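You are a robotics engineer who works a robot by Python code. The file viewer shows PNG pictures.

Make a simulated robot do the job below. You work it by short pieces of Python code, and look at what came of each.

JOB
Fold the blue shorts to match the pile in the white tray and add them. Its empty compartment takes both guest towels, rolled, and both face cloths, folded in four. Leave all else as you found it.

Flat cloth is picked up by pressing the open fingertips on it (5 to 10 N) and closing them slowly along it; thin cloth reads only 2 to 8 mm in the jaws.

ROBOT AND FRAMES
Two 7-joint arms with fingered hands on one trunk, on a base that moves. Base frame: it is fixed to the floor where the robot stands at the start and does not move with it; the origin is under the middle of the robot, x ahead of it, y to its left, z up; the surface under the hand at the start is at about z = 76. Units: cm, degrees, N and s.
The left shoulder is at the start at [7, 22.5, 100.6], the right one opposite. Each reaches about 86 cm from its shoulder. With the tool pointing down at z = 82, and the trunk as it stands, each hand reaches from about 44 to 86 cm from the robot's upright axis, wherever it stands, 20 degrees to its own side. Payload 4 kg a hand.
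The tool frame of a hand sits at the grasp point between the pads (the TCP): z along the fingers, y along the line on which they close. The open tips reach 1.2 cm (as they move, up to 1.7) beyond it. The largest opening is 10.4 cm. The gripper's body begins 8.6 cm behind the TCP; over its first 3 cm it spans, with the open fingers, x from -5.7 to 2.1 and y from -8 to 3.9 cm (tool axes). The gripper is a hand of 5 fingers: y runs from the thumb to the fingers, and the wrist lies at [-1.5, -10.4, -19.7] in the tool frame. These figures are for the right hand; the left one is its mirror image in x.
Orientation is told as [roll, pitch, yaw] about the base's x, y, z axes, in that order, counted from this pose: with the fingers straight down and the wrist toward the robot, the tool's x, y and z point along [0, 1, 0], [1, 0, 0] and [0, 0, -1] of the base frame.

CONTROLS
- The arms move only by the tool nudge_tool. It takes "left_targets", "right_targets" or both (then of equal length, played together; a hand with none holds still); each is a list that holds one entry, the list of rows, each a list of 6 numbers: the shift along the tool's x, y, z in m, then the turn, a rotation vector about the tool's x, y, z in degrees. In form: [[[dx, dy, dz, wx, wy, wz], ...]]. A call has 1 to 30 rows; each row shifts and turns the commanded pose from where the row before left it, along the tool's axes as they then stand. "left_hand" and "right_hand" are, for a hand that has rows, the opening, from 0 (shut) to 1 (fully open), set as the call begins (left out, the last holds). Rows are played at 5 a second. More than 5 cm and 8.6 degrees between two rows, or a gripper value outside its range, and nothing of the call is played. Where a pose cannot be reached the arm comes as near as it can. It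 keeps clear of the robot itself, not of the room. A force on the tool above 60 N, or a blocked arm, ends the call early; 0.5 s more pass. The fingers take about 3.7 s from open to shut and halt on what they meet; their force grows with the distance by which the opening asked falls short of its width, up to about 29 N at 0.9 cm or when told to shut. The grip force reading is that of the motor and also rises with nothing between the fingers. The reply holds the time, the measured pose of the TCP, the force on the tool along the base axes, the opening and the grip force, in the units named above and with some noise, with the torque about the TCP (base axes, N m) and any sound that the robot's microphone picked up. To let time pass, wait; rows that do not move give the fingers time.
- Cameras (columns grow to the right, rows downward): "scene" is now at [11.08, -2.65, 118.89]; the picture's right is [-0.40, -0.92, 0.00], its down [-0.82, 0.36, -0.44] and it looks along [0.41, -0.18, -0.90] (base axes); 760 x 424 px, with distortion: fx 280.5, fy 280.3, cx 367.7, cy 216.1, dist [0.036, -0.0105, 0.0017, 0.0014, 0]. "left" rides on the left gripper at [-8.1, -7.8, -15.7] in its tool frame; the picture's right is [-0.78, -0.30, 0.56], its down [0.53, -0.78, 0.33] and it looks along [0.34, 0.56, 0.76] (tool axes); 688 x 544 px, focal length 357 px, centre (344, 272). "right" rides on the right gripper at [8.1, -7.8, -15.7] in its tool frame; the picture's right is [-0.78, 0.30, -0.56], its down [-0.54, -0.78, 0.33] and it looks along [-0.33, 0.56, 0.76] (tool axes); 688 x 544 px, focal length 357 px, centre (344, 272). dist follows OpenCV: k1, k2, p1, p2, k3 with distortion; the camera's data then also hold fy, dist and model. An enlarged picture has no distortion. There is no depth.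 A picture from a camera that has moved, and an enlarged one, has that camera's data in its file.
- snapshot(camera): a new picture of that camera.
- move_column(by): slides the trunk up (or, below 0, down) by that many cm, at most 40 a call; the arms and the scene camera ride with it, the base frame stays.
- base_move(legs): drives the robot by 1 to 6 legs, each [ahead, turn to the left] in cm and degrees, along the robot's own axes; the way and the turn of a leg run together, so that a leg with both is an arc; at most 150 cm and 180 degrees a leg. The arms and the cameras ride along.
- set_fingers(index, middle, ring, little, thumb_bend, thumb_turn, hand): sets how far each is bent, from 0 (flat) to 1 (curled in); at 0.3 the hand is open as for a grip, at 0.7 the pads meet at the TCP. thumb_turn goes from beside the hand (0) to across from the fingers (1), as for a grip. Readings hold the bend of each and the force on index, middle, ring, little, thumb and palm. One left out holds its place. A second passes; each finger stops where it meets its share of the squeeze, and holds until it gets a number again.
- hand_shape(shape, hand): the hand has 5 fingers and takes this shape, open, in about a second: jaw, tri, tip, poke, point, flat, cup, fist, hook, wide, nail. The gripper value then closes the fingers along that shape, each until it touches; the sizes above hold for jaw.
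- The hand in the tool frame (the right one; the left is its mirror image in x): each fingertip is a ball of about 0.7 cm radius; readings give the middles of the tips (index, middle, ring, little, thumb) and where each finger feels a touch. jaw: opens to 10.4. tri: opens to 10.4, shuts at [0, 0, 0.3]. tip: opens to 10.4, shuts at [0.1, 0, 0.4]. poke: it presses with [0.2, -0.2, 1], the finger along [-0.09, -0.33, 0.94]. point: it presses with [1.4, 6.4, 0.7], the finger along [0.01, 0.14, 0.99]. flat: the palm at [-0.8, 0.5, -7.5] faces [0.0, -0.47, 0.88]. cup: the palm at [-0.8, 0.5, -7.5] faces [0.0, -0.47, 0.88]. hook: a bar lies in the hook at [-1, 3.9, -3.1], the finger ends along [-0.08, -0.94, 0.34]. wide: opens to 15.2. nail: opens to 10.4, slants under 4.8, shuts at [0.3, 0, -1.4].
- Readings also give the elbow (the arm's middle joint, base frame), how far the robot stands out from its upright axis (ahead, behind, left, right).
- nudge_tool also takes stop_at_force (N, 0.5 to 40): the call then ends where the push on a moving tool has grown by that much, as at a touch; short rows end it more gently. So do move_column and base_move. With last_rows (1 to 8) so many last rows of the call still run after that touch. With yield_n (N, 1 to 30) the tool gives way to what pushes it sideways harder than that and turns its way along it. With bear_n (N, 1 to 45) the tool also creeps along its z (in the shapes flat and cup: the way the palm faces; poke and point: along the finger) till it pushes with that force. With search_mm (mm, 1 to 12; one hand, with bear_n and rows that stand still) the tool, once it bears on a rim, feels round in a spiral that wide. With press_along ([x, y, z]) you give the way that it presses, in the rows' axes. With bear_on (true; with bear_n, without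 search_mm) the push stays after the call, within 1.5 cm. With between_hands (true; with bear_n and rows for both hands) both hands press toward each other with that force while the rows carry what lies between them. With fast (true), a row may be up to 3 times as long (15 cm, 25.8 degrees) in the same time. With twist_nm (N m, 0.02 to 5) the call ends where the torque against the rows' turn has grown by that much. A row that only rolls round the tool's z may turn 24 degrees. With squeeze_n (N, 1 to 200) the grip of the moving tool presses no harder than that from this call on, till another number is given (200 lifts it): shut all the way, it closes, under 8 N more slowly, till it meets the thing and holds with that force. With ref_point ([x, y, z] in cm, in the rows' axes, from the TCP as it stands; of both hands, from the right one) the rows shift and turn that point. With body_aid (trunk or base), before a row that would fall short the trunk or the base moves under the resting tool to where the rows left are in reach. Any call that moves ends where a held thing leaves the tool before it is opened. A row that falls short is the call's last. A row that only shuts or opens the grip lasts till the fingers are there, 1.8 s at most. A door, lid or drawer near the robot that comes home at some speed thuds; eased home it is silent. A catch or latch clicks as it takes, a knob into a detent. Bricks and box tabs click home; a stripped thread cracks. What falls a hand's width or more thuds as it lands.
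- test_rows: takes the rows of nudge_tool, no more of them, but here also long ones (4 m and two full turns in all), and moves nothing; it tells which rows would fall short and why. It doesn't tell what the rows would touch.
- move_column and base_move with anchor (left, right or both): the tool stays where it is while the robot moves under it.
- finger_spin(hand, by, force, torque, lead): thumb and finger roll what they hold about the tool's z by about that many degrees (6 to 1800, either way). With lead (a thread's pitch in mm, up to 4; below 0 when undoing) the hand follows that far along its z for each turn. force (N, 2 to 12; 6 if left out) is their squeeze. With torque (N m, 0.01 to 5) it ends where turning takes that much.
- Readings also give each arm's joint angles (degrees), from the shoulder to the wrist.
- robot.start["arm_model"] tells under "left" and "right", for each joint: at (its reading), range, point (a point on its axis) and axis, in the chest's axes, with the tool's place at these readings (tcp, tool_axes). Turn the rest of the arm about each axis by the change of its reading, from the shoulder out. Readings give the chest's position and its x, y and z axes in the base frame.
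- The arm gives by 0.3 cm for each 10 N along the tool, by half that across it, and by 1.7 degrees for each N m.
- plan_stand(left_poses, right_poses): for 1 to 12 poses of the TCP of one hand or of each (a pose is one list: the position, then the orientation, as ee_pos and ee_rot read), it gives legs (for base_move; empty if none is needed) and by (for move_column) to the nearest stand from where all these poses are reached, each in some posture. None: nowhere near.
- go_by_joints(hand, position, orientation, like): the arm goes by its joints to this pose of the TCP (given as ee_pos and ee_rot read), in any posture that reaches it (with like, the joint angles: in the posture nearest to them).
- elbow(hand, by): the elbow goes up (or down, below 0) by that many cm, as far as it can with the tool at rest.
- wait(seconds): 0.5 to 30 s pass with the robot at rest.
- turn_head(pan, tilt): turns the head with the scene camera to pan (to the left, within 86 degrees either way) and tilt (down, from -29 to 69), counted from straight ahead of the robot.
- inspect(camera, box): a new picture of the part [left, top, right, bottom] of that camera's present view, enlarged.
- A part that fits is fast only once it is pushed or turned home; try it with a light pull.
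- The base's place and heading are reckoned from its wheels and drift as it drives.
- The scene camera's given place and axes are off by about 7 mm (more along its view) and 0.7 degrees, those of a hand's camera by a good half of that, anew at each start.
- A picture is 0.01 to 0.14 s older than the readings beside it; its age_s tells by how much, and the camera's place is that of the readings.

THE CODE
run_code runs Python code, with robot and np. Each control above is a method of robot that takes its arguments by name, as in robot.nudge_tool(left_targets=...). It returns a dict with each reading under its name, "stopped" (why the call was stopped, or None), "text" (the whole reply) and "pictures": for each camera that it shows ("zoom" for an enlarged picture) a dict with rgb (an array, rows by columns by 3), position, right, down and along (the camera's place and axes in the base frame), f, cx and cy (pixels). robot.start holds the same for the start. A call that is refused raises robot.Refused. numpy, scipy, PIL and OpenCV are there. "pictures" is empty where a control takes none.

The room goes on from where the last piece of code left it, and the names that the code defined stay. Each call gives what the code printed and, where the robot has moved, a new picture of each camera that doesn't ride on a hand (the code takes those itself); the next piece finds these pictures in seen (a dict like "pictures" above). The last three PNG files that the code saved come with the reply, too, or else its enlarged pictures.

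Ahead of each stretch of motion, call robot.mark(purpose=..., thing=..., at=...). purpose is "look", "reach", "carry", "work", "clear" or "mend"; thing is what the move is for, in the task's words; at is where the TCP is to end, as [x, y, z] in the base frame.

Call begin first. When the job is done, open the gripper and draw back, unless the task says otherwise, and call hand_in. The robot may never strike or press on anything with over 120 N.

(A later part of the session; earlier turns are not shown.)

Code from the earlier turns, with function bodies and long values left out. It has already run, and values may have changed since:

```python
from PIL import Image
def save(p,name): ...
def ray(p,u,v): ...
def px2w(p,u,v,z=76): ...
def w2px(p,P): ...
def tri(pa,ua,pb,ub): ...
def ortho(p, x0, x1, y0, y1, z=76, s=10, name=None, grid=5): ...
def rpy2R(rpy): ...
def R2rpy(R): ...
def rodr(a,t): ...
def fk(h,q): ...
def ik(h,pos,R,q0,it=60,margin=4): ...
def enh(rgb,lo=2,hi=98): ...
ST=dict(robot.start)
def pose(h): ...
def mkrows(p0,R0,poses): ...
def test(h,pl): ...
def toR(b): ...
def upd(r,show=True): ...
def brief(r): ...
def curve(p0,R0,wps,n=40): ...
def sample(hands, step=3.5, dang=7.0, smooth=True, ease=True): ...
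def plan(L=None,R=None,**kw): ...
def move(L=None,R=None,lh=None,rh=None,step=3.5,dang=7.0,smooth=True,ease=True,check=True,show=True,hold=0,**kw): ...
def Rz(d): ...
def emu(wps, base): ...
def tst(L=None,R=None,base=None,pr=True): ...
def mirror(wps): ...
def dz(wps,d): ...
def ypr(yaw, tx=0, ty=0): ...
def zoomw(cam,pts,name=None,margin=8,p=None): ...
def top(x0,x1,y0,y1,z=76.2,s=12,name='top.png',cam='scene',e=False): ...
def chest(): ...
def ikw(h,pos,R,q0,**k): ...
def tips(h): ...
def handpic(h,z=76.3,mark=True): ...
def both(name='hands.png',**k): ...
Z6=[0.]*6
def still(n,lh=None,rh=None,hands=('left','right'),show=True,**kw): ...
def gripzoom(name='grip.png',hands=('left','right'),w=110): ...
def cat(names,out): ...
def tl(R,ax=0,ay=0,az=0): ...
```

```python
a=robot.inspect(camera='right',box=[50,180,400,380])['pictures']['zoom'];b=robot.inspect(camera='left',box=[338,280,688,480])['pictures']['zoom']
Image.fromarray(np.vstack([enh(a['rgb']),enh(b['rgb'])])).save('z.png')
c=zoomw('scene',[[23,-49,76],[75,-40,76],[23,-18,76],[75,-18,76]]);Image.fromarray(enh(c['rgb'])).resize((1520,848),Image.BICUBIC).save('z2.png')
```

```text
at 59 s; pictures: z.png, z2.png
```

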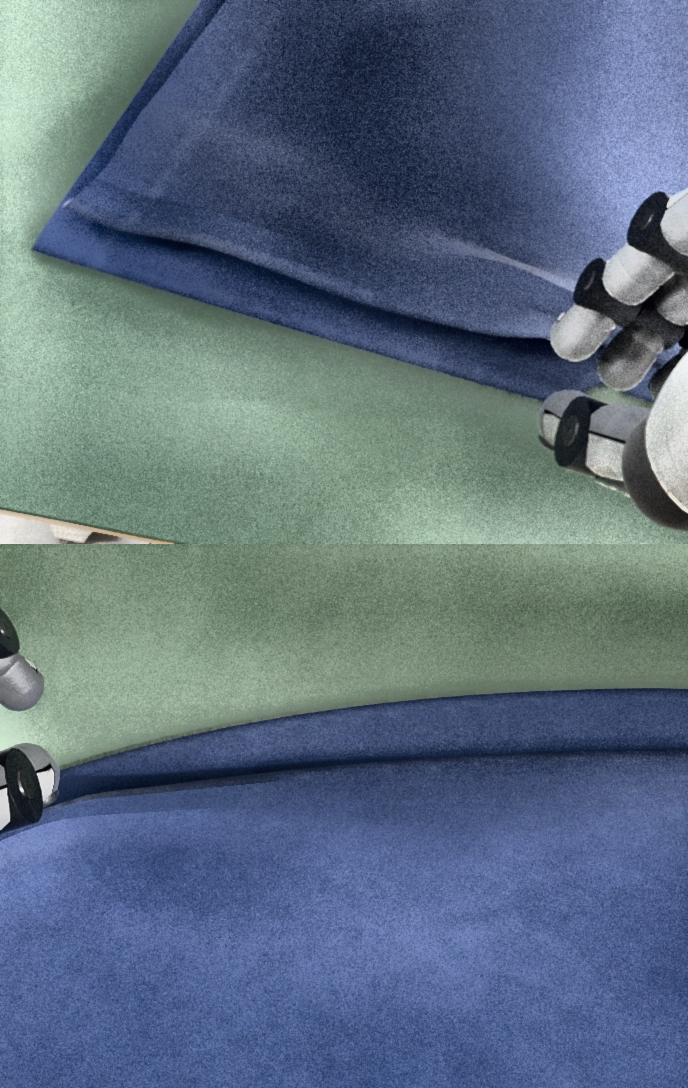

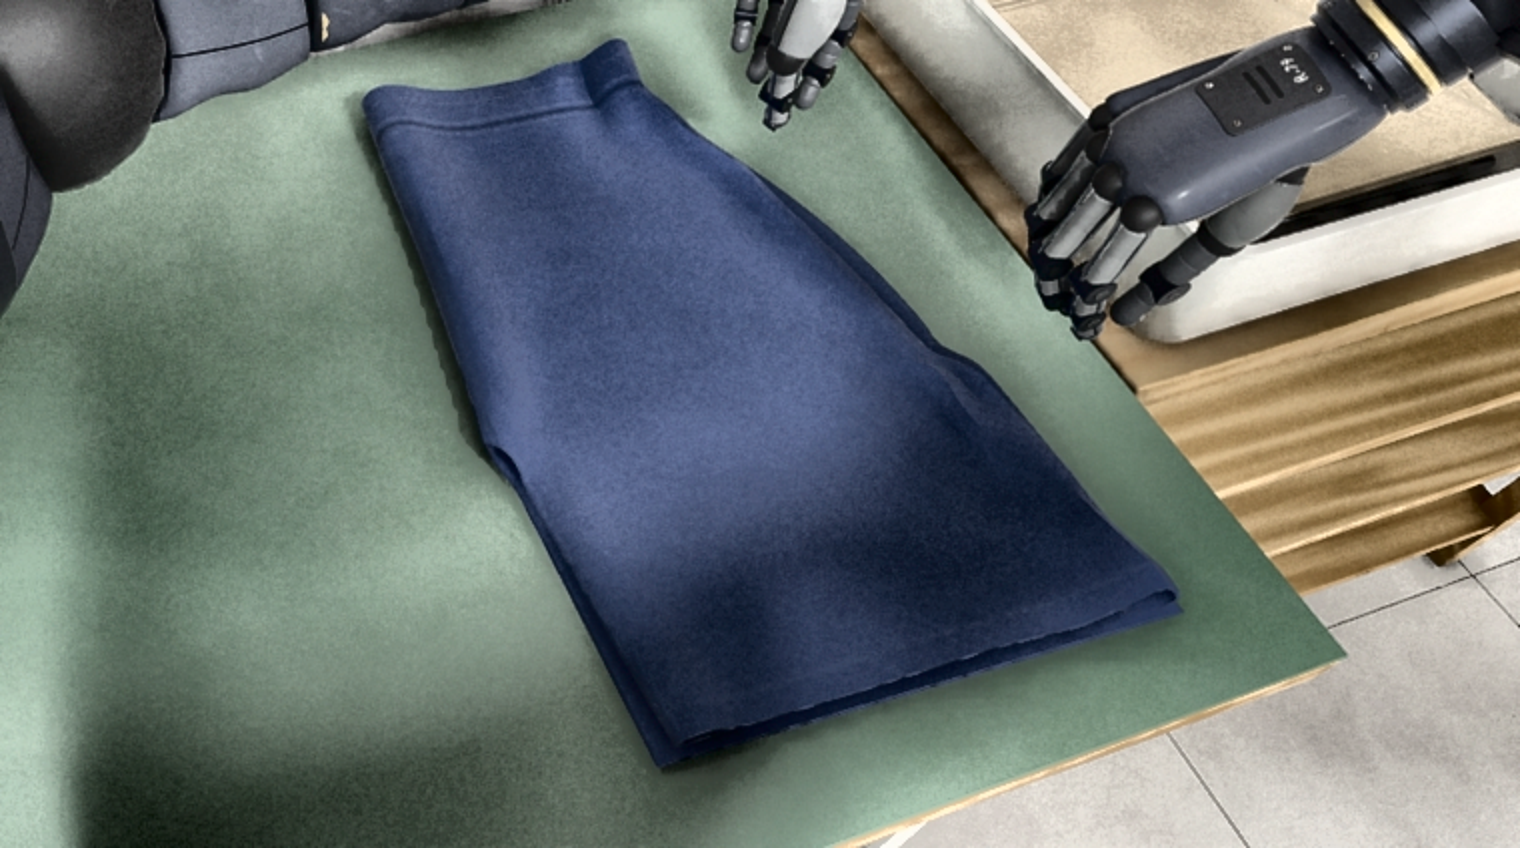

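```python
Sx=seen['scene']
zz=robot.inspect(camera='scene',box=[420,270,520,330])['pictures']['zoom'];save(zz,'z.png')
print(px2w(Sx,455,317,0),px2w(Sx,480,298,30),px2w(Sx,480,298,45))
for by in (-38,-42):
  for pit in (20,35):
    Lw=[([55,-20,92],ypr(-8)),([47,-20.3,78],ypr(-8)),([47,-22,108],ypr(-8,0,-pit)),([68,-60,112],ypr(-8,0,-pit)),([68,-60,104],ypr(-8,0,-pit)),([57,-60,92],ypr(-8,0,-pit)),([46,-60,82],ypr(-8,0,-15))]
    Rw=[([55,-44,92],ypr(8)),([47,-44,78],ypr(8)),([47,-45.7,108],ypr(8,0,-pit)),([68,-83.7,112],ypr(8,0,-pit)),([68,-83.7,104],ypr(8,0,-pit)),([57,-83.7,92],ypr(8,0,-pit)),([46,-83.7,82],ypr(8,0,-15))]
    print(by,pit,end=' ');tst(L=Lw,R=Rw,base=[-3,by,0])
```

```text
[ 25.31946562 -50.34459565   0.        ] [ 24.80895535 -50.90820244  30.        ] [ 22.6779097  -43.90550407  45.        ]
-38 20 left hand would fall short: row 4, 5, 6 (row 4: the arm would meet the robot's body; short by 4.1 cm and 0.0 degrees; another posture of the arm reaches the last pose; with body_aid the robot looks for a place from which the rows are in reach)
-38 35 left hand would fall short: row 4, 5 (row 4: the arm can't take that pose from this posture; short by 1.2 cm and 0.0 degrees; another posture of the arm reaches the last pose; with body_aid the robot looks for a place from which the rows are in reach)
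-42 20 left hand would fall short: row 4 (row 4: the arm would meet the robot's body; short by 0.9 cm and 0.0 degrees; another posture of the arm reaches the last pose; with body_aid the robot looks for a place from which the rows are in reach)
-42 35 every row is in reach
at 59 s; pictures: scene, z.png
```

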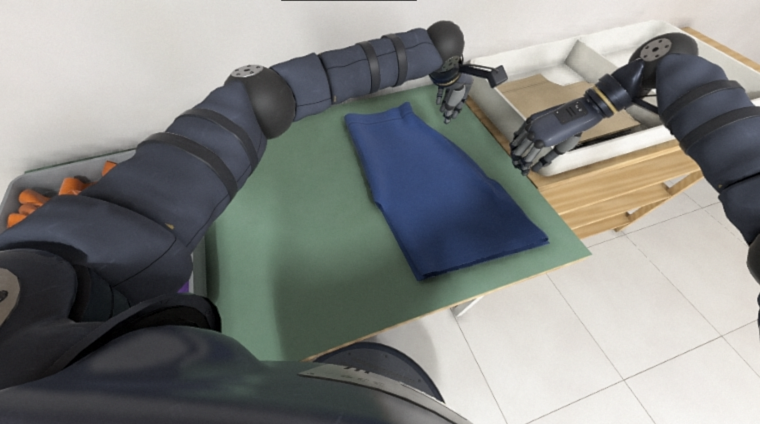

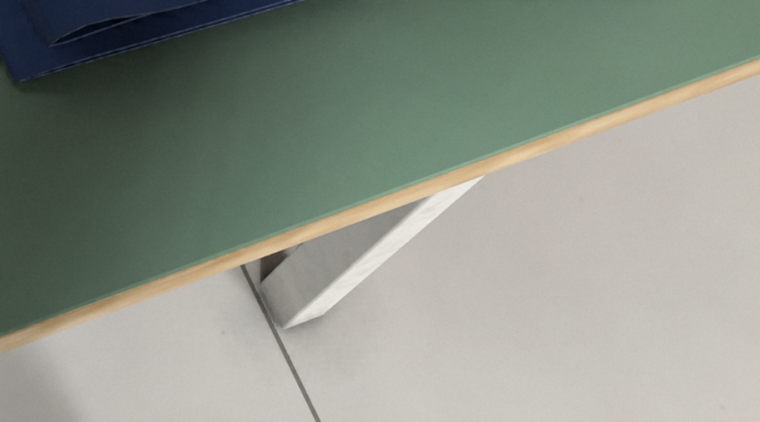

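```python
def rel2w(p,R):
    b=ST['robot x, y, heading'];Q=Rz(b[2]);return (Q@np.array(p,float)+[b[0],b[1],0],Q@toR(R))
robot.mark(purpose='reach',thing='blue shorts, both ends of the cross fold line',at=[47,-32,77.7])
r=move(L=[([57,-32,90],ypr(-52)),rel2w([52,22,93],ypr(-8))],R=[([39,-43,91],ypr(50)),rel2w([52,-3,93],ypr(8))],lh=0.66,rh=0.66,step=4,dang=8)
r=upd(robot.base_move(legs=[[0,-59],[42.3,0],[0,96]]))
r=upd(robot.turn_head(pan=0,tilt=52),False)
```

```text
t 62.4 stopped: None base [0.04, 0.08, -36.9] chest z 108.29
  L [54.96, -13.49, 93.0] [-0.1, 0.1, -45.2] F [0.6, 0.2, 2.3] open 7.19 grip 0.0 [0.0, 0.0, 0.0, 0.0, 0.0, 0.0]
  R [39.84, -33.6, 92.97] [0.3, -0.2, -29.1] F [0.4, -0.5, -0.5] open 6.86 grip 0.1 [0.1, 0.1, 0.0, 0.0, 0.0, 0.0]
  > left joints allow a turn about the tool's z of: [200.0, -130.0]
  > right joints allow a turn about the tool's z of: [120.0, -210.0]
t 71.8 stopped: None base [-6.47, -41.97, 0.9] chest z 108.29
  L [45.42, -18.69, 93.07] [-0.1, 0.1, -6.8] F [1.8, 0.5, 2.6] open 7.19 grip 0.1 [0.0, 0.0, 0.0, 0.0, 0.0, 0.1]
  R [45.79, -43.86, 93.06] [0.2, -0.2, 9.0] F [1.3, -1.3, -0.3] open 6.86 grip 0.1 [0.2, 0.0, 0.1, 0.0, 0.1, 0.0]
at 73 s; pictures: scene
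```

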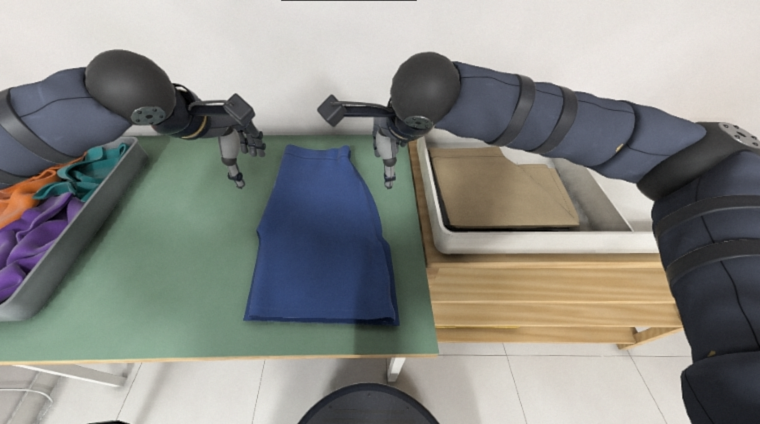

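```python
Zs=top(17,82,-56,-8,z=76.4,s=13,name='a.png',e=True)
Zt=top(17,82,-100,-52,z=79,s=13,name='b.png',e=True)
cat(['a.png','b.png'],'ab.png')
ZR=zoomw('scene',[[38,-49,76.3],[56,-49,76.3],[38,-38,76.3],[56,-38,76.3]]);ZR['rgb']=enh(ZR['rgb'])
ortho(ZR,38,58,-52,-36,z=76.3,s=35,name='a.png',grid=2)
PR=robot.snapshot(camera='right')['pictures']['right'];ZR2=zoomw('right',[[38,-49,76.3],[56,-49,76.3],[38,-38,76.3],[56,-38,76.3]]);ZR2['rgb']=enh(ZR2['rgb'])
ortho(ZR2,38,58,-52,-36,z=76.3,s=35,name='b.png',grid=2)
cat(['a.png','b.png'],'cd.png')
```

```text
at 73 s; pictures: ab.png, cd.png
```

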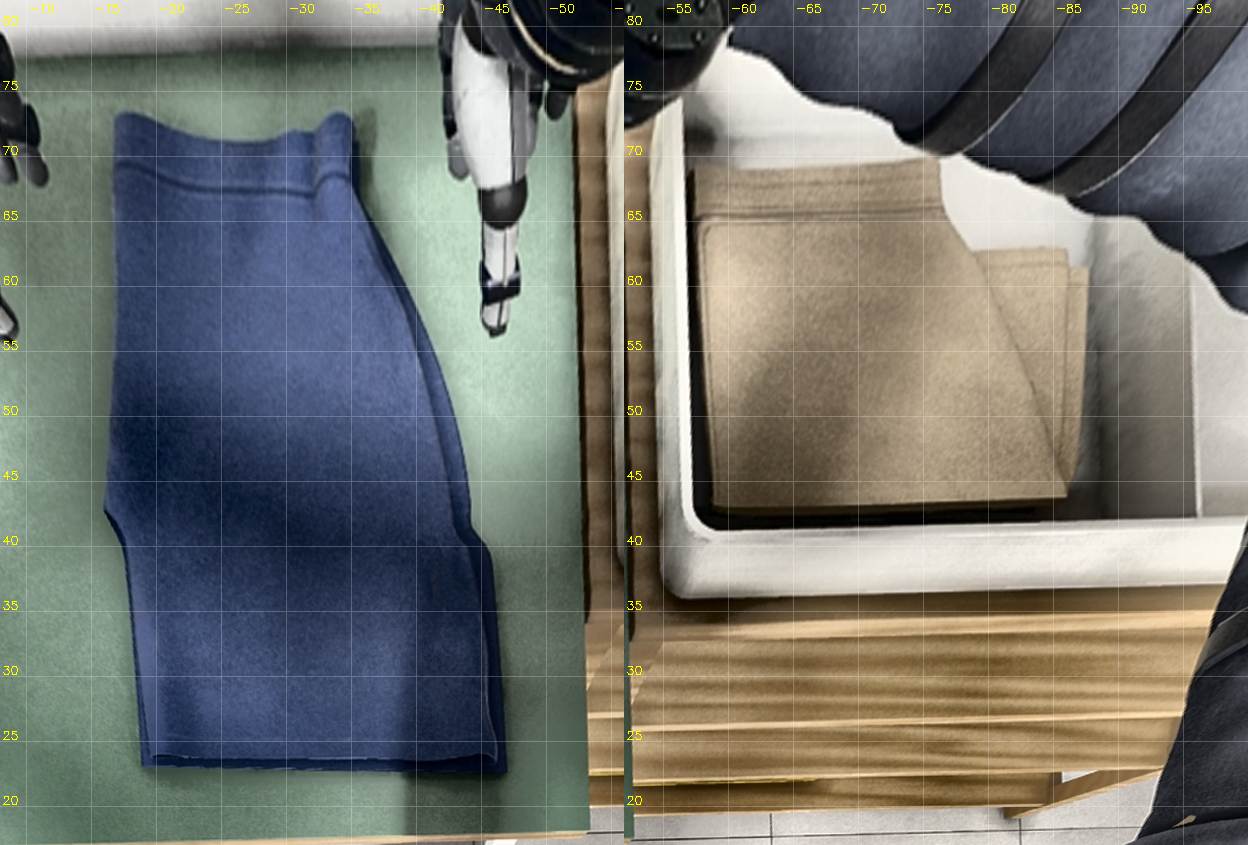

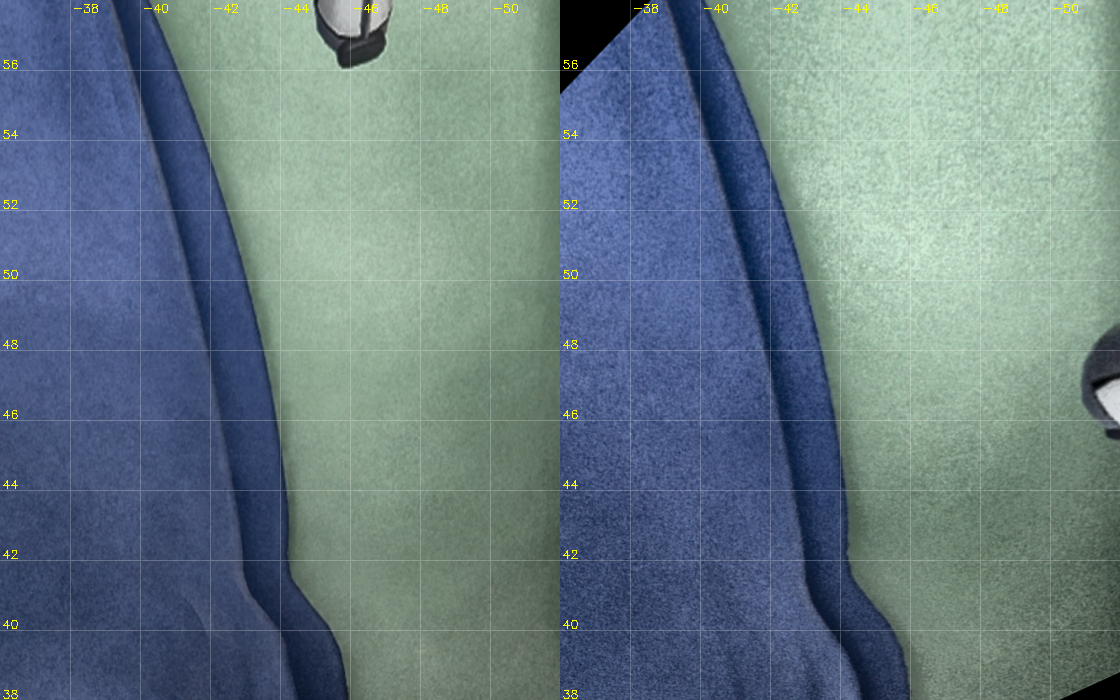

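```python
RL=tl(ypr(0),-1.2);RR=tl(ypr(9),-1.2,6)
r=move(L=[([46.3,-18.3,81],RL),([46.3,-18.3,78.0],RL)],R=[([46.3,-42.15,81],RR),([46.3,-42.15,77.95],RR)],step=2.5)
r=still(6,bear_n=9)
PL,PR=both(z=76.5)
```

```text
t 75.1 stopped: None base [-6.47, -41.97, 0.8] chest z 108.26
  L [46.32, -18.32, 78.0] [0.1, -1.1, 0.1] F [0.5, 0.1, 5.2] open 6.89 grip 9.2 [0.0, 0.0, 0.1, 0.0, 0.0, 0.0]
  R [46.26, -42.19, 77.97] [6.1, -1.1, 9.0] F [1.5, -0.8, 0.3] open 6.86 grip 0.1 [0.0, 0.1, 0.0, 0.0, 0.1, 0.1]
  > left joints allow a turn about the tool's z of: [210.0, -120.0]
  > right joints allow a turn about the tool's z of: [110.0, -220.0]
t 76.9 stopped: None base [-6.47, -41.97, 0.8] chest z 108.27
  L [46.3, -18.37, 77.65] [0.1, -1.3, 0.1] F [0.9, -1.1, 8.9] open 4.42 grip 0.7 [0.1, 0.1, 0.1, 0.0, 0.0, 0.0]
  R [46.29, -42.1, 77.39] [6.1, -0.9, 8.9] F [1.1, -2.1, 7.7] open 6.86 grip 0.0 [0.0, 0.1, 0.1, 0.1, 0.0, 0.0]
  > left joints allow a turn about the tool's z of: [210.0, -120.0]
  > right joints allow a turn about the tool's z of: [110.0, -220.0]
at 77 s; pictures: scene, hands.png
```

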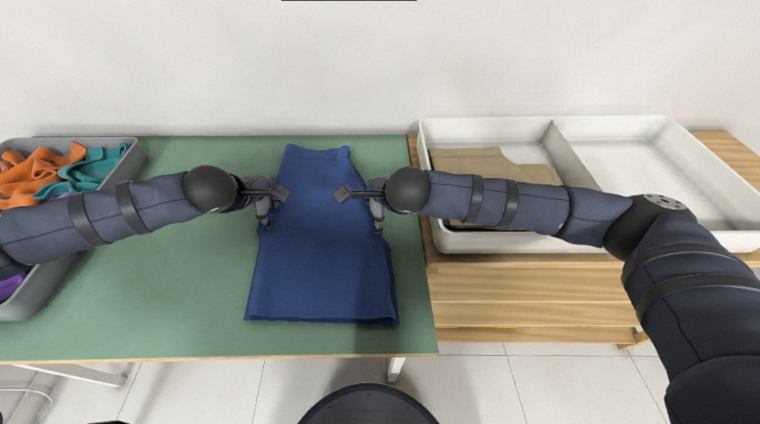

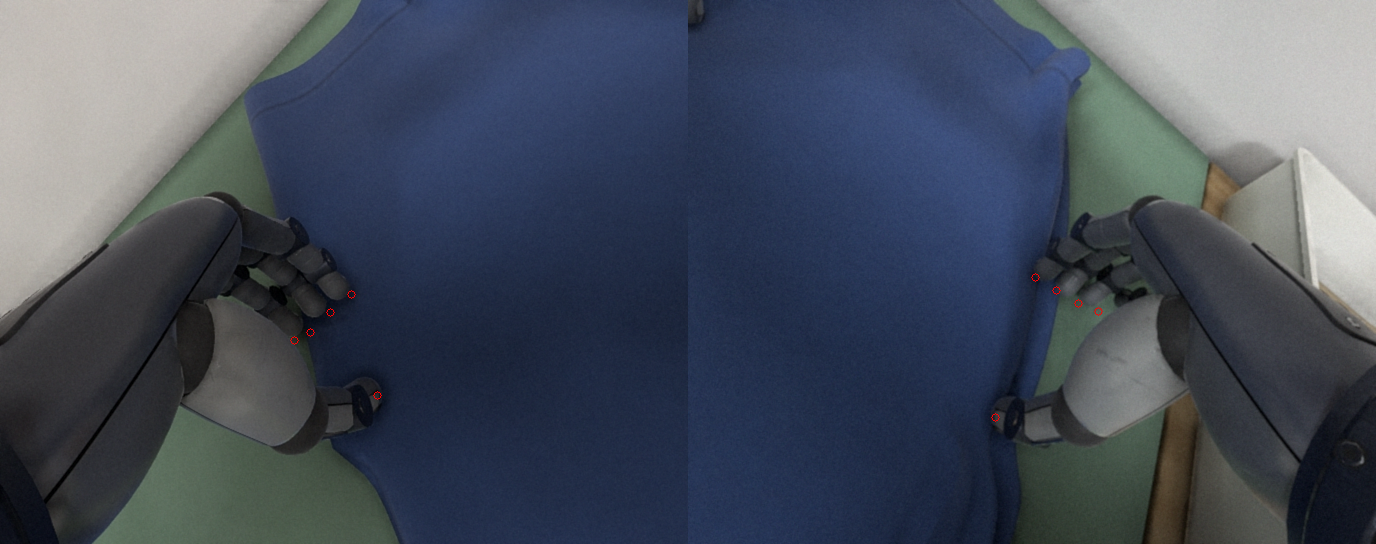

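```python
print(r['left_fingertips'],r['left_bend'],r['right_fingertips'])
gripzoom(w=150)
```

```text
[[-0.59, 2.92, 0.34], [1.07, 2.68, 0.29], [2.86, 2.24, -0.04], [4.23, 2.4, -1.21], [-0.04, -3.06, 0.25]] [0.54, 0.55, 0.58, 0.59, 0.52, 1.0] [[0.51, 4.15, 0.36], [-1.06, 4.14, 0.32], [-2.78, 4.18, 0.01], [-4.22, 4.44, -1.28], [-0.01, -4.18, 0.34]]
at 77 s; pictures: grip.png
```

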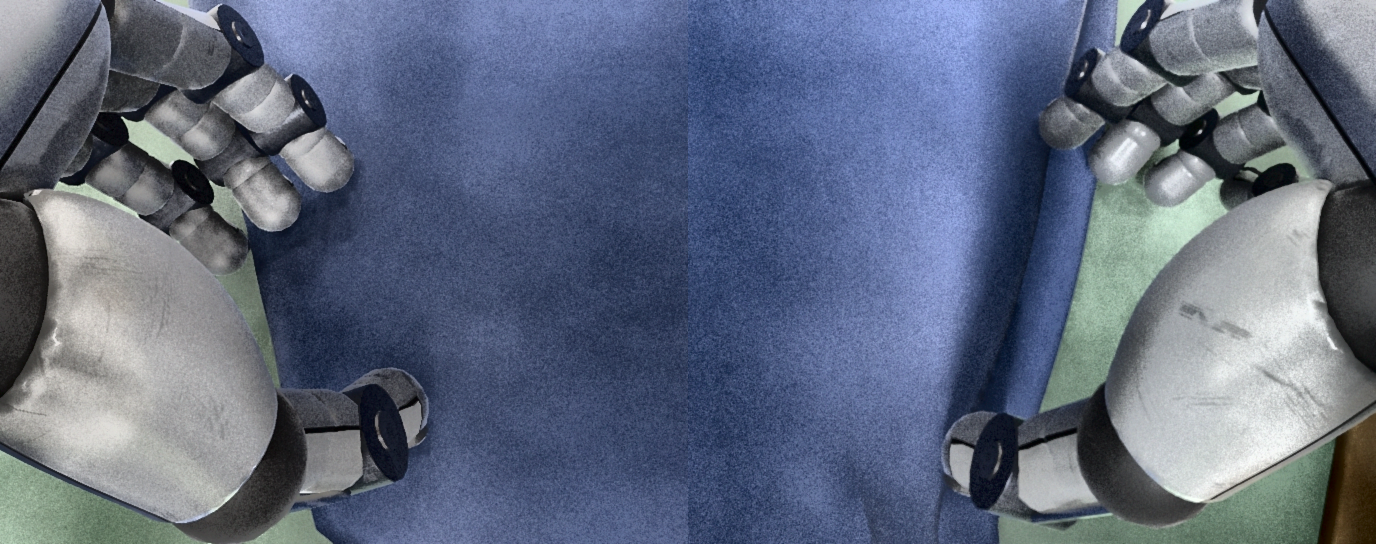

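```python
robot.mark(purpose='mend',thing='blue shorts, left end of the cross fold line',at=[46.3,-17.8,77.6])
r=move(L=[([46.3,-18.1,78.9],RL)],lh=0.68,step=0.5,hold=3,squeeze_n=12)
r=move(L=[([46.3,-17.8,77.8],RL)],step=0.6)
r=still(5,hands=('left',),bear_n=10)
print(r['left_fingertips'])
```

```text
t 79.4 stopped: None base [-6.48, -41.97, 0.8] chest z 108.26
  L [46.33, -18.02, 78.72] [0.1, -1.1, 0.1] F [-0.2, -0.3, 1.0] open 7.2 grip 0.1 [0.0, 0.0, 0.1, 0.0, 0.1, 0.0]
  R [46.25, -42.06, 77.37] [6.1, -0.9, 9.0] F [-0.3, -2.3, 9.0] open 6.1 grip 0.8 [0.0, 0.0, 0.0, 0.0, 0.0, 0.0]
  > left joints allow a turn about the tool's z of: [210.0, -120.0]
t 80.2 stopped: None base [-6.47, -41.97, 0.8] chest z 108.27
  L [46.31, -17.81, 77.82] [0.1, -1.2, 0.1] F [0.3, 0.6, 2.4] open 7.2 grip 0.1 [0.1, 0.1, 0.0, 0.1, 0.1, 0.0]
  R [46.26, -42.06, 77.36] [6.1, -1.0, 9.0] F [0.0, -2.1, 8.5] open 6.04 grip 1.0 [0.0, 0.1, 0.0, 0.0, 0.0, 0.1]
  > left joints allow a turn about the tool's z of: [210.0, -120.0]
t 81.4 stopped: None base [-6.47, -41.97, 0.8] chest z 108.27
  L [46.33, -17.82, 77.63] [0.1, -1.4, 0.2] F [1.2, 1.2, 9.5] open 7.16 grip 0.1 [0.1, 0.0, 0.1, 0.0, 0.1, 0.1]
  R [46.23, -42.08, 77.36] [6.2, -1.0, 9.0] F [0.5, -1.8, 8.4] open 6.02 grip 0.8 [0.0, 0.0, 0.0, 0.1, 0.0, 0.1]
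  > left joints allow a turn about the tool's z of: [210.0, -120.0]
[[-0.67, 4.25, 0.39], [1.1, 4.21, 0.39], [2.73, 4.28, -0.03], [4.34, 4.55, -1.38], [0.0, -4.35, 0.24]]
at 81 s; pictures: scene
```

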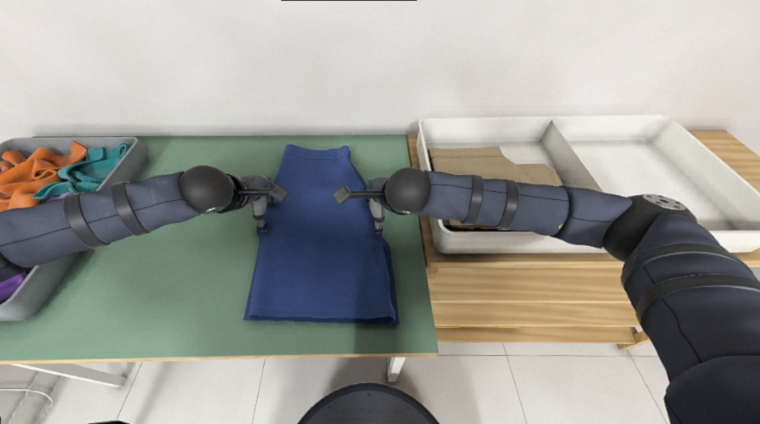

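```python
robot.mark(purpose='work',thing='blue shorts, pinch up the cross fold',at=[43.6,-30,77.6])
n=10
r=upd(robot.nudge_tool(left_targets=[[[0,-0.029/n,0,0,0,0]]*n+[Z6]],right_targets=[[[0,-0.025/n,0,0,0,0]]*n+[Z6]],left_hand=0.14,right_hand=0.13,bear_n=8,squeeze_n=11))
print(r['left_fingertips'],r['right_fingertips'])
gripzoom(w=150)
Z=zoomw('scene',[[35,-50,76],[60,-12,76],[35,-12,76],[60,-50,76]]);Image.fromarray(enh(Z['rgb'])).save('z.png')
```

```text
t 84.1 stopped: None base [-6.47, -41.97, 0.8] chest z 108.27
  L [43.78, -17.82, 77.64] [-0.1, -1.9, -0.5] F [6.2, -1.7, 10.6] open 1.07 grip 1.5 [0.0, 0.1, 0.0, 0.0, 0.0, 0.1]
  R [44.24, -42.36, 77.27] [6.1, -2.2, 9.0] F [8.2, 0.9, 8.0] open 2.04 grip 11.5 [0.0, 0.0, 0.1, 0.1, 0.1, 0.0]
  > left joints allow a turn about the tool's z of: [220.0, -110.0]
  > right joints allow a turn about the tool's z of: [100.0, -220.0]
[[-0.58, 0.66, 0.46], [1.08, 1.34, 0.47], [2.85, 0.38, 0.0], [4.34, 0.47, -1.21], [-0.12, -1.38, 0.26]] [[0.6, 1.06, 0.23], [-1.06, 2.08, 0.41], [-2.63, 1.16, 0.09], [-4.36, 1.39, -1.23], [0.11, -0.54, -0.07]]
at 84 s; pictures: scene, grip.png, z.png
```

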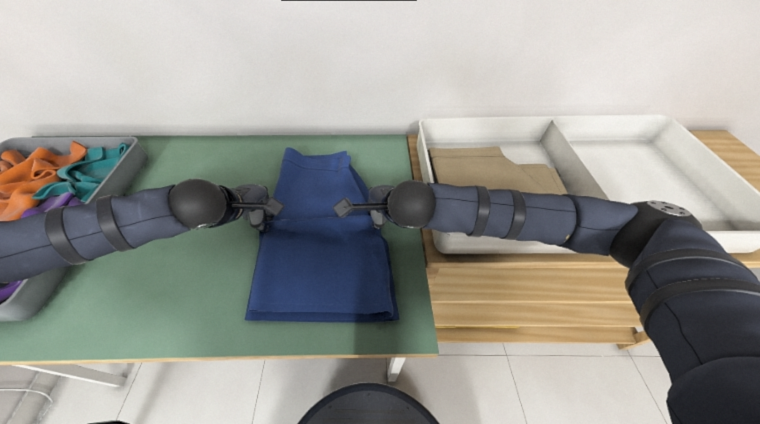

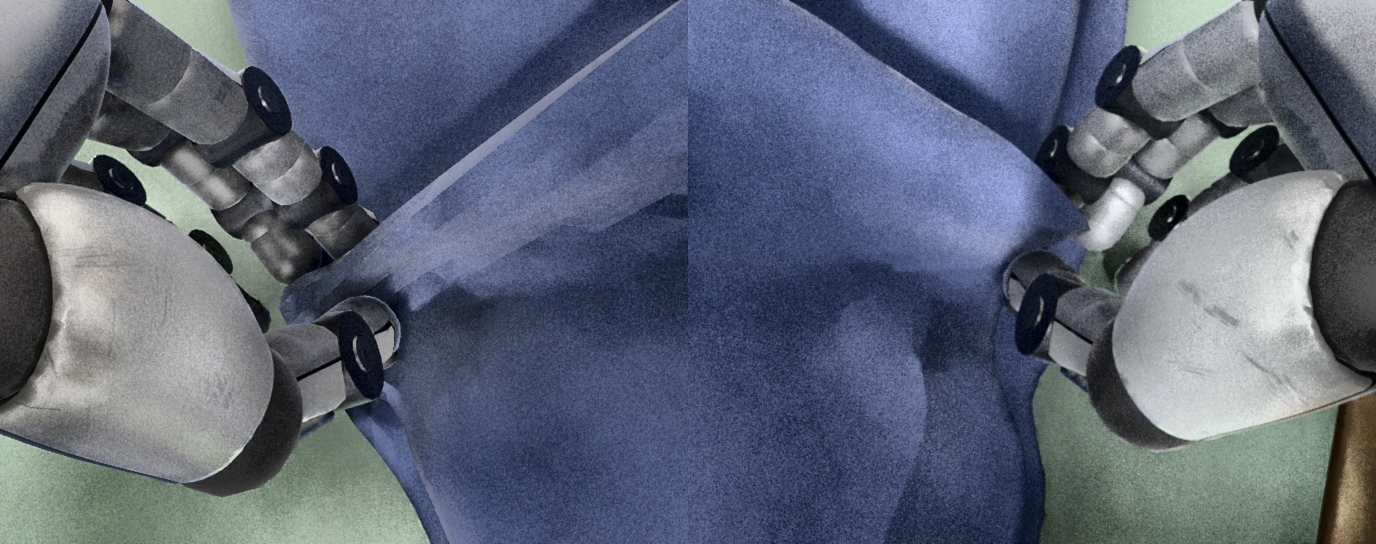

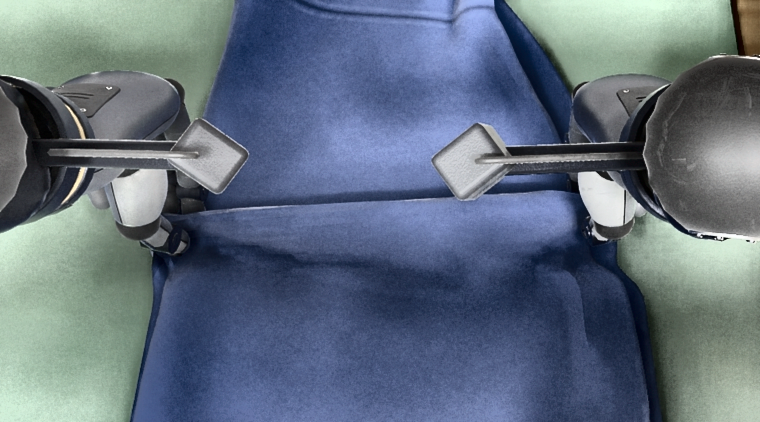

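```python
Zs=top(17,82,-56,-8,z=76.4,s=13,name='top.png',e=True)
a=robot.inspect(camera='right',box=[285,270,405,400])['pictures']['zoom'];b=robot.inspect(camera='right',box=[280,20,460,260])['pictures']['zoom']
Image.fromarray(np.hstack([enh(a['rgb']),enh(b['rgb'])])).save('z.png')
```

```text
at 84 s; pictures: top.png, z.png
```

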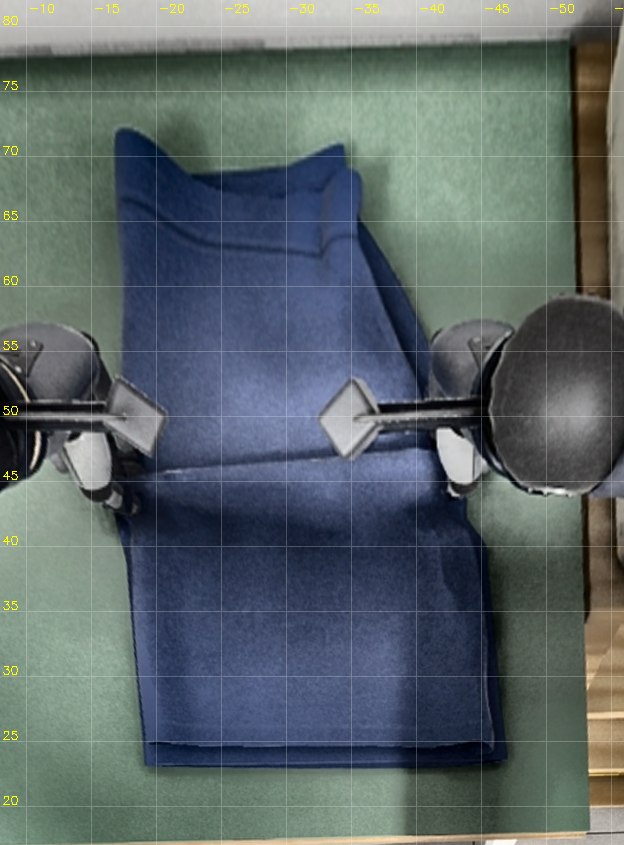

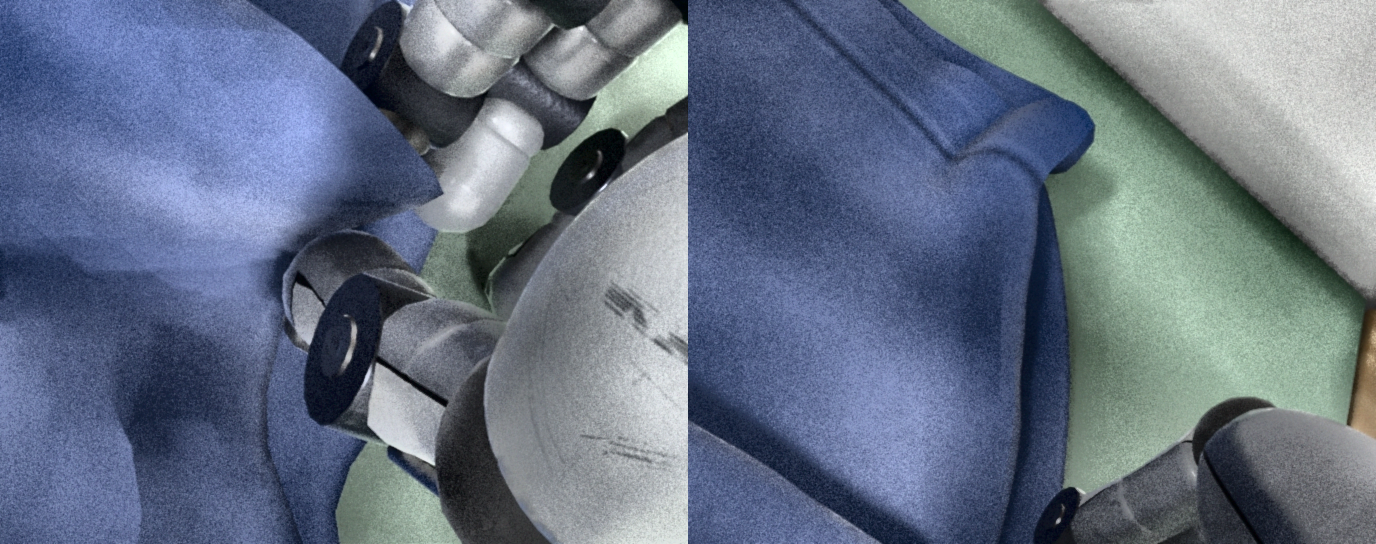

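```python
r=still(5,lh=0,rh=0,bear_n=5,squeeze_n=14)
print(r['left_fingertips'],r['right_fingertips'])
gripzoom('g1.png',w=90)
pl,_=pose('left');pr,_=pose('right')
r=move(L=[([44.2,-17.9,82],RL)],R=[([44.4,-42.3,82],RR)],step=1.2)
print(r['left_fingertips'],r['right_fingertips'])
gripzoom('g2.png',w=150)
Zs=top(17,82,-56,-8,z=76.4,s=13,name='top.png',e=True)
```

```text
t 85.9 stopped: None base [-6.48, -41.97, 0.8] chest z 108.26
  L [43.51, -17.86, 77.85] [0.0, -1.4, -0.4] F [2.8, -1.2, 5.6] open 0.0 grip 13.7 [0.0, 0.0, 0.0, 0.0, 0.0, 0.0]
  R [43.98, -42.46, 77.27] [6.3, -1.6, 8.8] F [3.2, -0.9, 6.1] open 0.78 grip 14.3 [0.0, 0.0, 0.0, 0.0, 0.0, 0.0]
  > left joints allow a turn about the tool's z of: [220.0, -110.0]
  > right joints allow a turn about the tool's z of: [100.0, -220.0]
[[-0.54, 0.48, 0.52], [1.09, 0.6, 0.52], [2.7, -0.03, 0.06], [4.22, 0.16, -1.18], [-0.02, -0.96, 0.15]] [[0.56, 1.09, 0.38], [-1.04, 0.64, 0.13], [-2.72, 0.65, 0.05], [-4.33, 0.77, -1.14], [0.09, -0.19, -0.12]]
t 88.3 stopped: None base [-6.47, -41.97, 0.8] chest z 108.26
  L [44.1, -17.83, 81.85] [0.0, -1.2, 0.2] F [0.8, -0.8, 2.3] open 0.0 grip 13.9 [0.0, 0.0, 0.0, 0.1, 0.0, 0.0]
  R [44.29, -42.28, 81.61] [5.7, -0.6, 8.9] F [1.0, -0.9, -1.1] open 0.28 grip 14.2 [0.1, 0.1, 0.0, 0.0, 0.0, 0.1]
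  > left joints allow a turn about the tool's z of: [220.0, -110.0]
  > right joints allow a turn about the tool's z of: [100.0, -230.0]
[[-0.78, 0.54, 0.59], [1.03, 0.49, 0.36], [2.7, -0.03, 0.06], [4.22, 0.16, -1.18], [-0.17, -0.99, 0.22]] [[0.67, 1.06, 0.42], [-1.12, 0.37, 0.16], [-2.71, 0.28, 0.08], [-4.22, 0.51, -1.17], [0.01, -0.33, 0.02]]
at 88 s; pictures: scene, g1.png, g2.png, top.png
```

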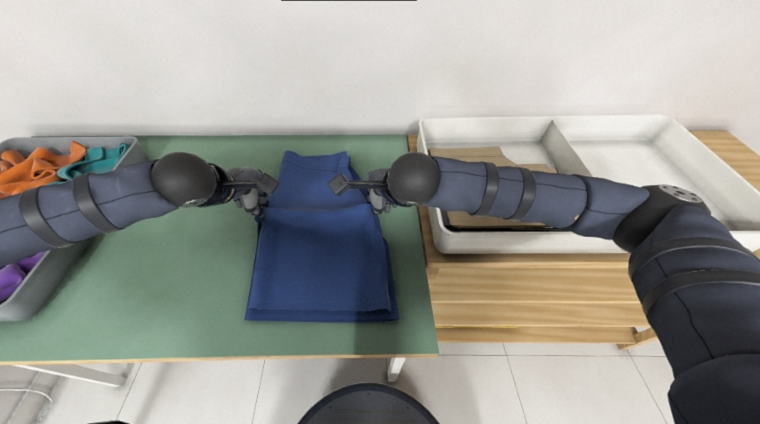

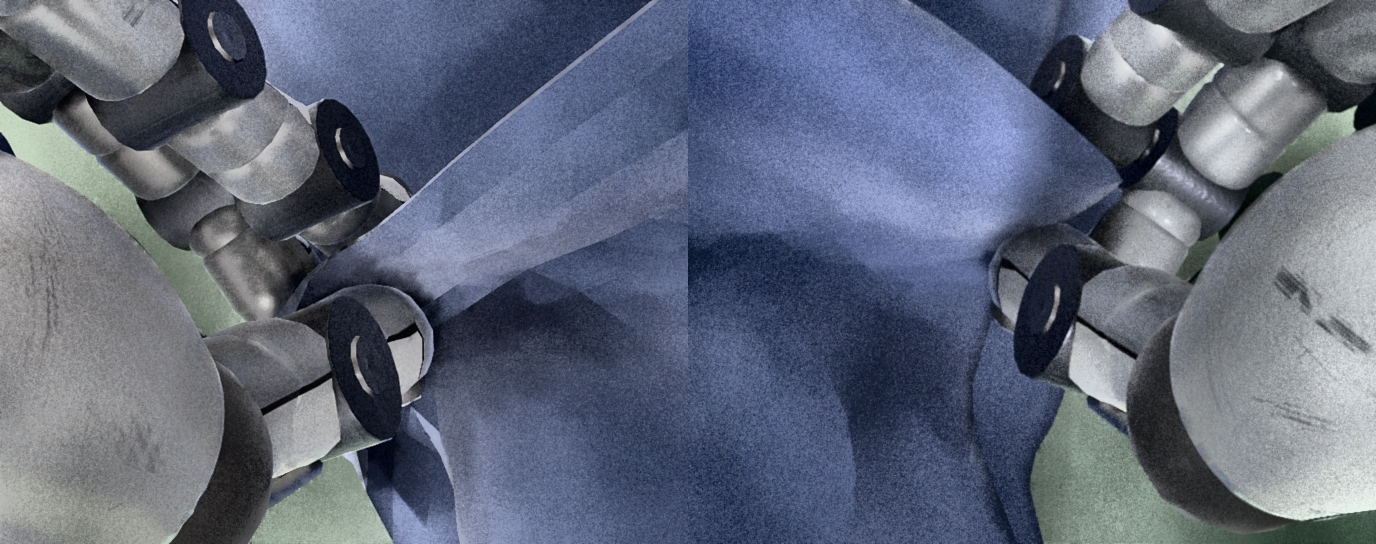

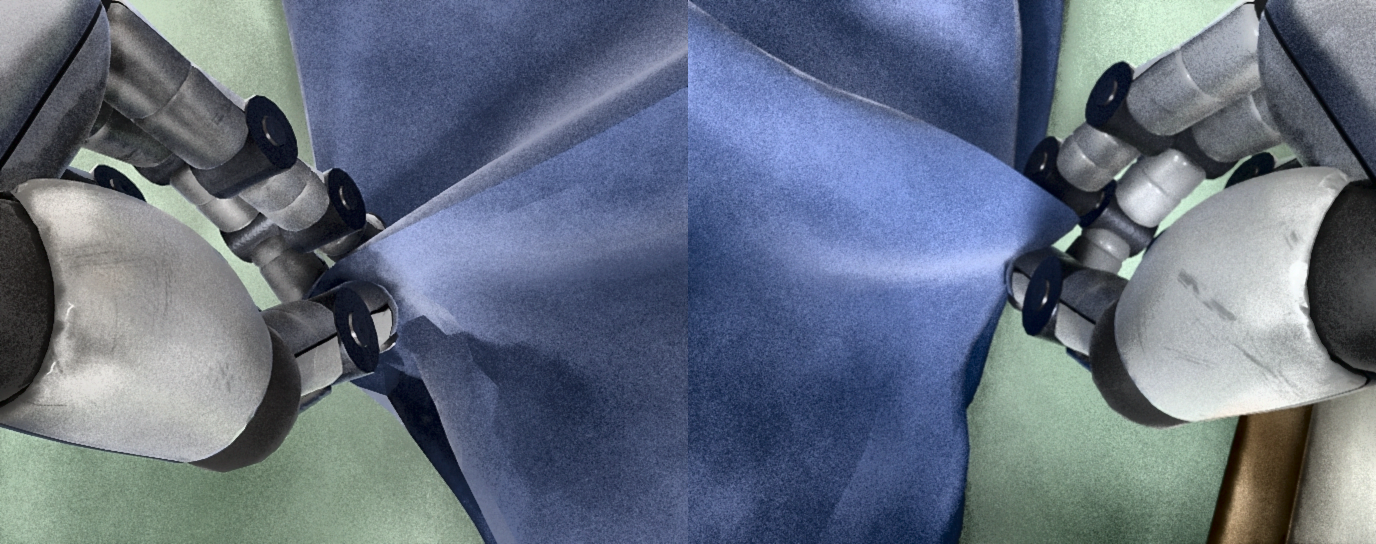

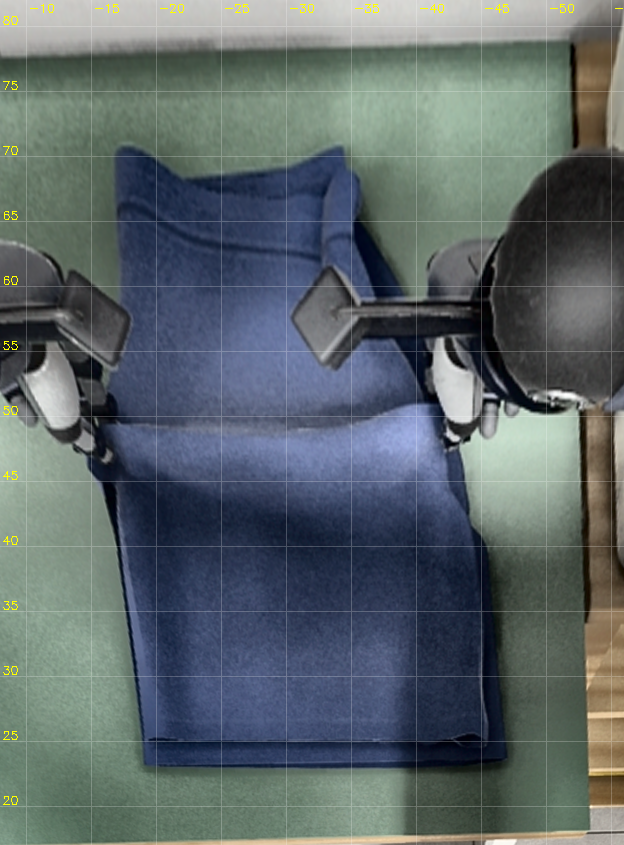

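```python
Z=zoomw('scene',[[36,-48,76],[56,-36,76],[36,-36,76],[56,-48,76]]);Z['rgb']=enh(Z['rgb']);Image.fromarray(Z['rgb']).save('z.png')
ortho(Z,36,58,-50,-36,z=76.3,s=35,name='a.png',grid=2)
Z2=zoomw('left',[[36,-48,76],[56,-36,76],[36,-36,82],[56,-48,82]]) if False else None
```

```text
at 88 s; pictures: z.png, a.png
```

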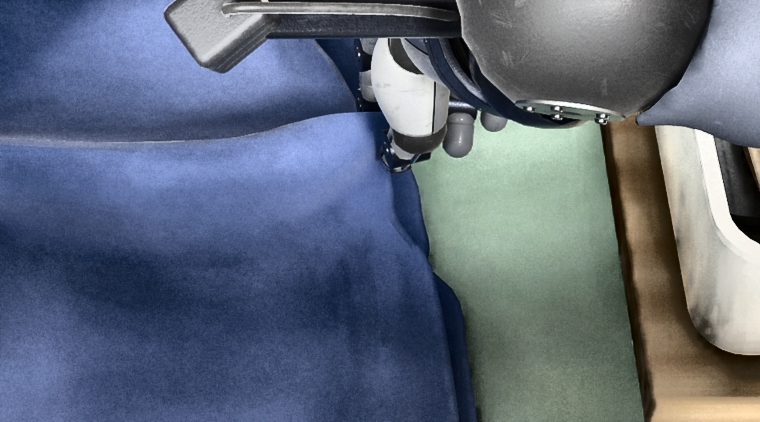

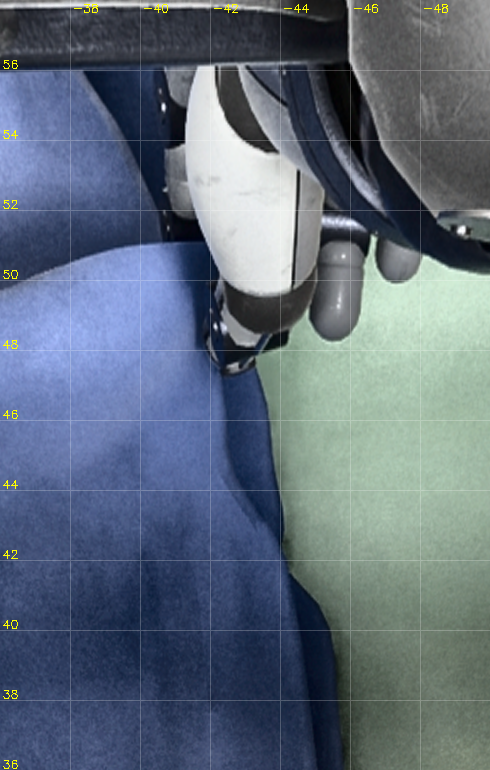

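```python
ZR2=zoomw('right',[[36,-49,76.3],[58,-49,76.3],[36,-38,76.3],[58,-38,76.3]]);ZR2['rgb']=enh(ZR2['rgb'])
ortho(ZR2,36,58,-50,-36,z=76.3,s=35,name='b.png',grid=2);save(ZR2,'z.png')
print(ZR2['position'],Z['position'])
```

```text
[ 35.39 -37.07  97.9 ] [  6.87 -41.62 128.06]
at 88 s; pictures: b.png, z.png
```

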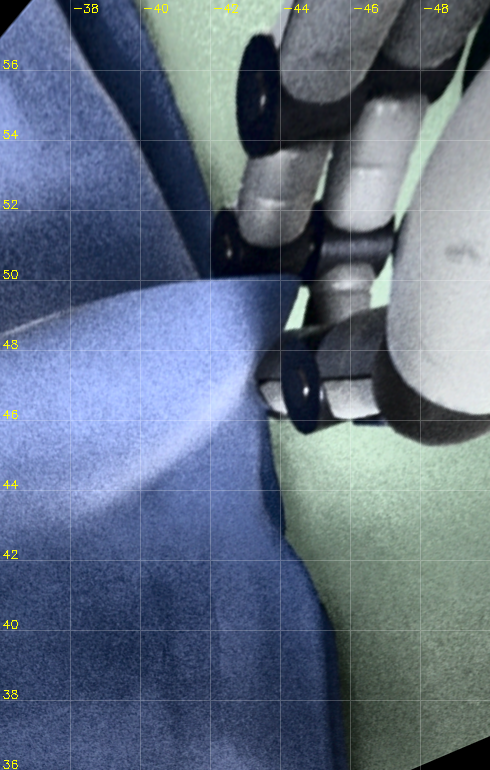

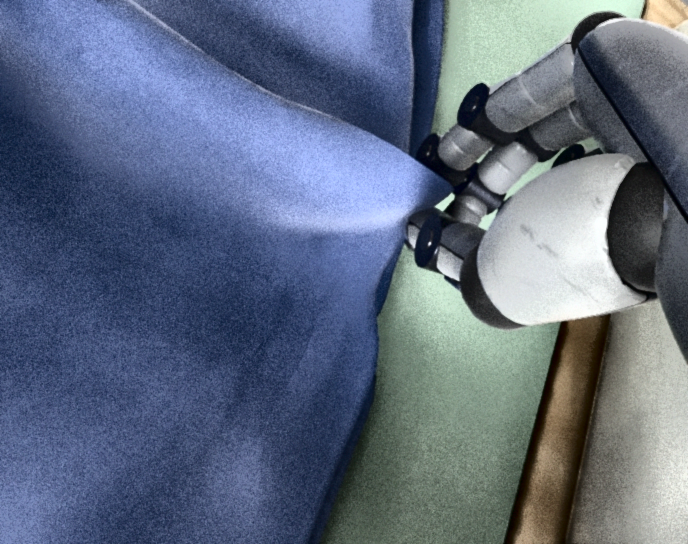

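```python
robot.mark(purpose='mend',thing='blue shorts, take the lower half into the right grip',at=[46.7,-41.3,77.3])
r=move(R=[([44.8,-40.8,79.5],RR),([45.2,-40.3,78.2],RR)],step=1.2,show=False)
RR=tl(ypr(12),-1.2,4)
r=move(R=[([45.4,-40.3,78.6],RR)],rh=0.72,step=0.3,hold=4,squeeze_n=200,show=False)
r=move(R=[([46.7,-41.2,80.5],RR)],step=0.6,hold=2)
ZR2=zoomw('right',[[36,-49,76.3],[58,-49,76.3],[36,-36,76.3],[58,-36,76.3]]);ZR2['rgb']=enh(ZR2['rgb'])
ortho(ZR2,36,58,-50,-34,z=76.3,s=35,name='b.png',grid=2)
Z=zoomw('scene',[[36,-48,76],[58,-34,76],[36,-34,76],[58,-48,76]]);Z['rgb']=enh(Z['rgb']);ortho(Z,36,58,-50,-34,z=76.3,s=35,name='a.png',grid=2)
cat(['a.png','b.png'],'ab.png');print(tips('right').round(1))
PL,PR=both()
```

```text
t 92.8 stopped: None base [-6.47, -41.97, 0.8] chest z 108.26
  L [44.11, -17.76, 81.9] [0.0, -1.2, 0.2] F [1.8, -1.0, 2.0] open 0.0 grip 14.2 [0.1, 0.0, 0.0, 0.1, 0.0, 0.0]
  R [46.69, -41.13, 80.56] [3.9, -1.3, 11.9] F [1.0, -0.3, -0.7] open 7.46 grip 0.1 [0.1, 0.1, 0.0, 0.0, 0.0, 0.0]
  > right joints allow a turn about the tool's z of: [110.0, -210.0]
[[ 50.9 -39.6  80.3]
 [ 51.3 -41.3  80.3]
 [ 51.6 -43.   80.5]
 [ 52.  -44.5  81.8]
 [ 42.3 -42.   80.1]]
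at 93 s; pictures: scene, ab.png, hands.png
```

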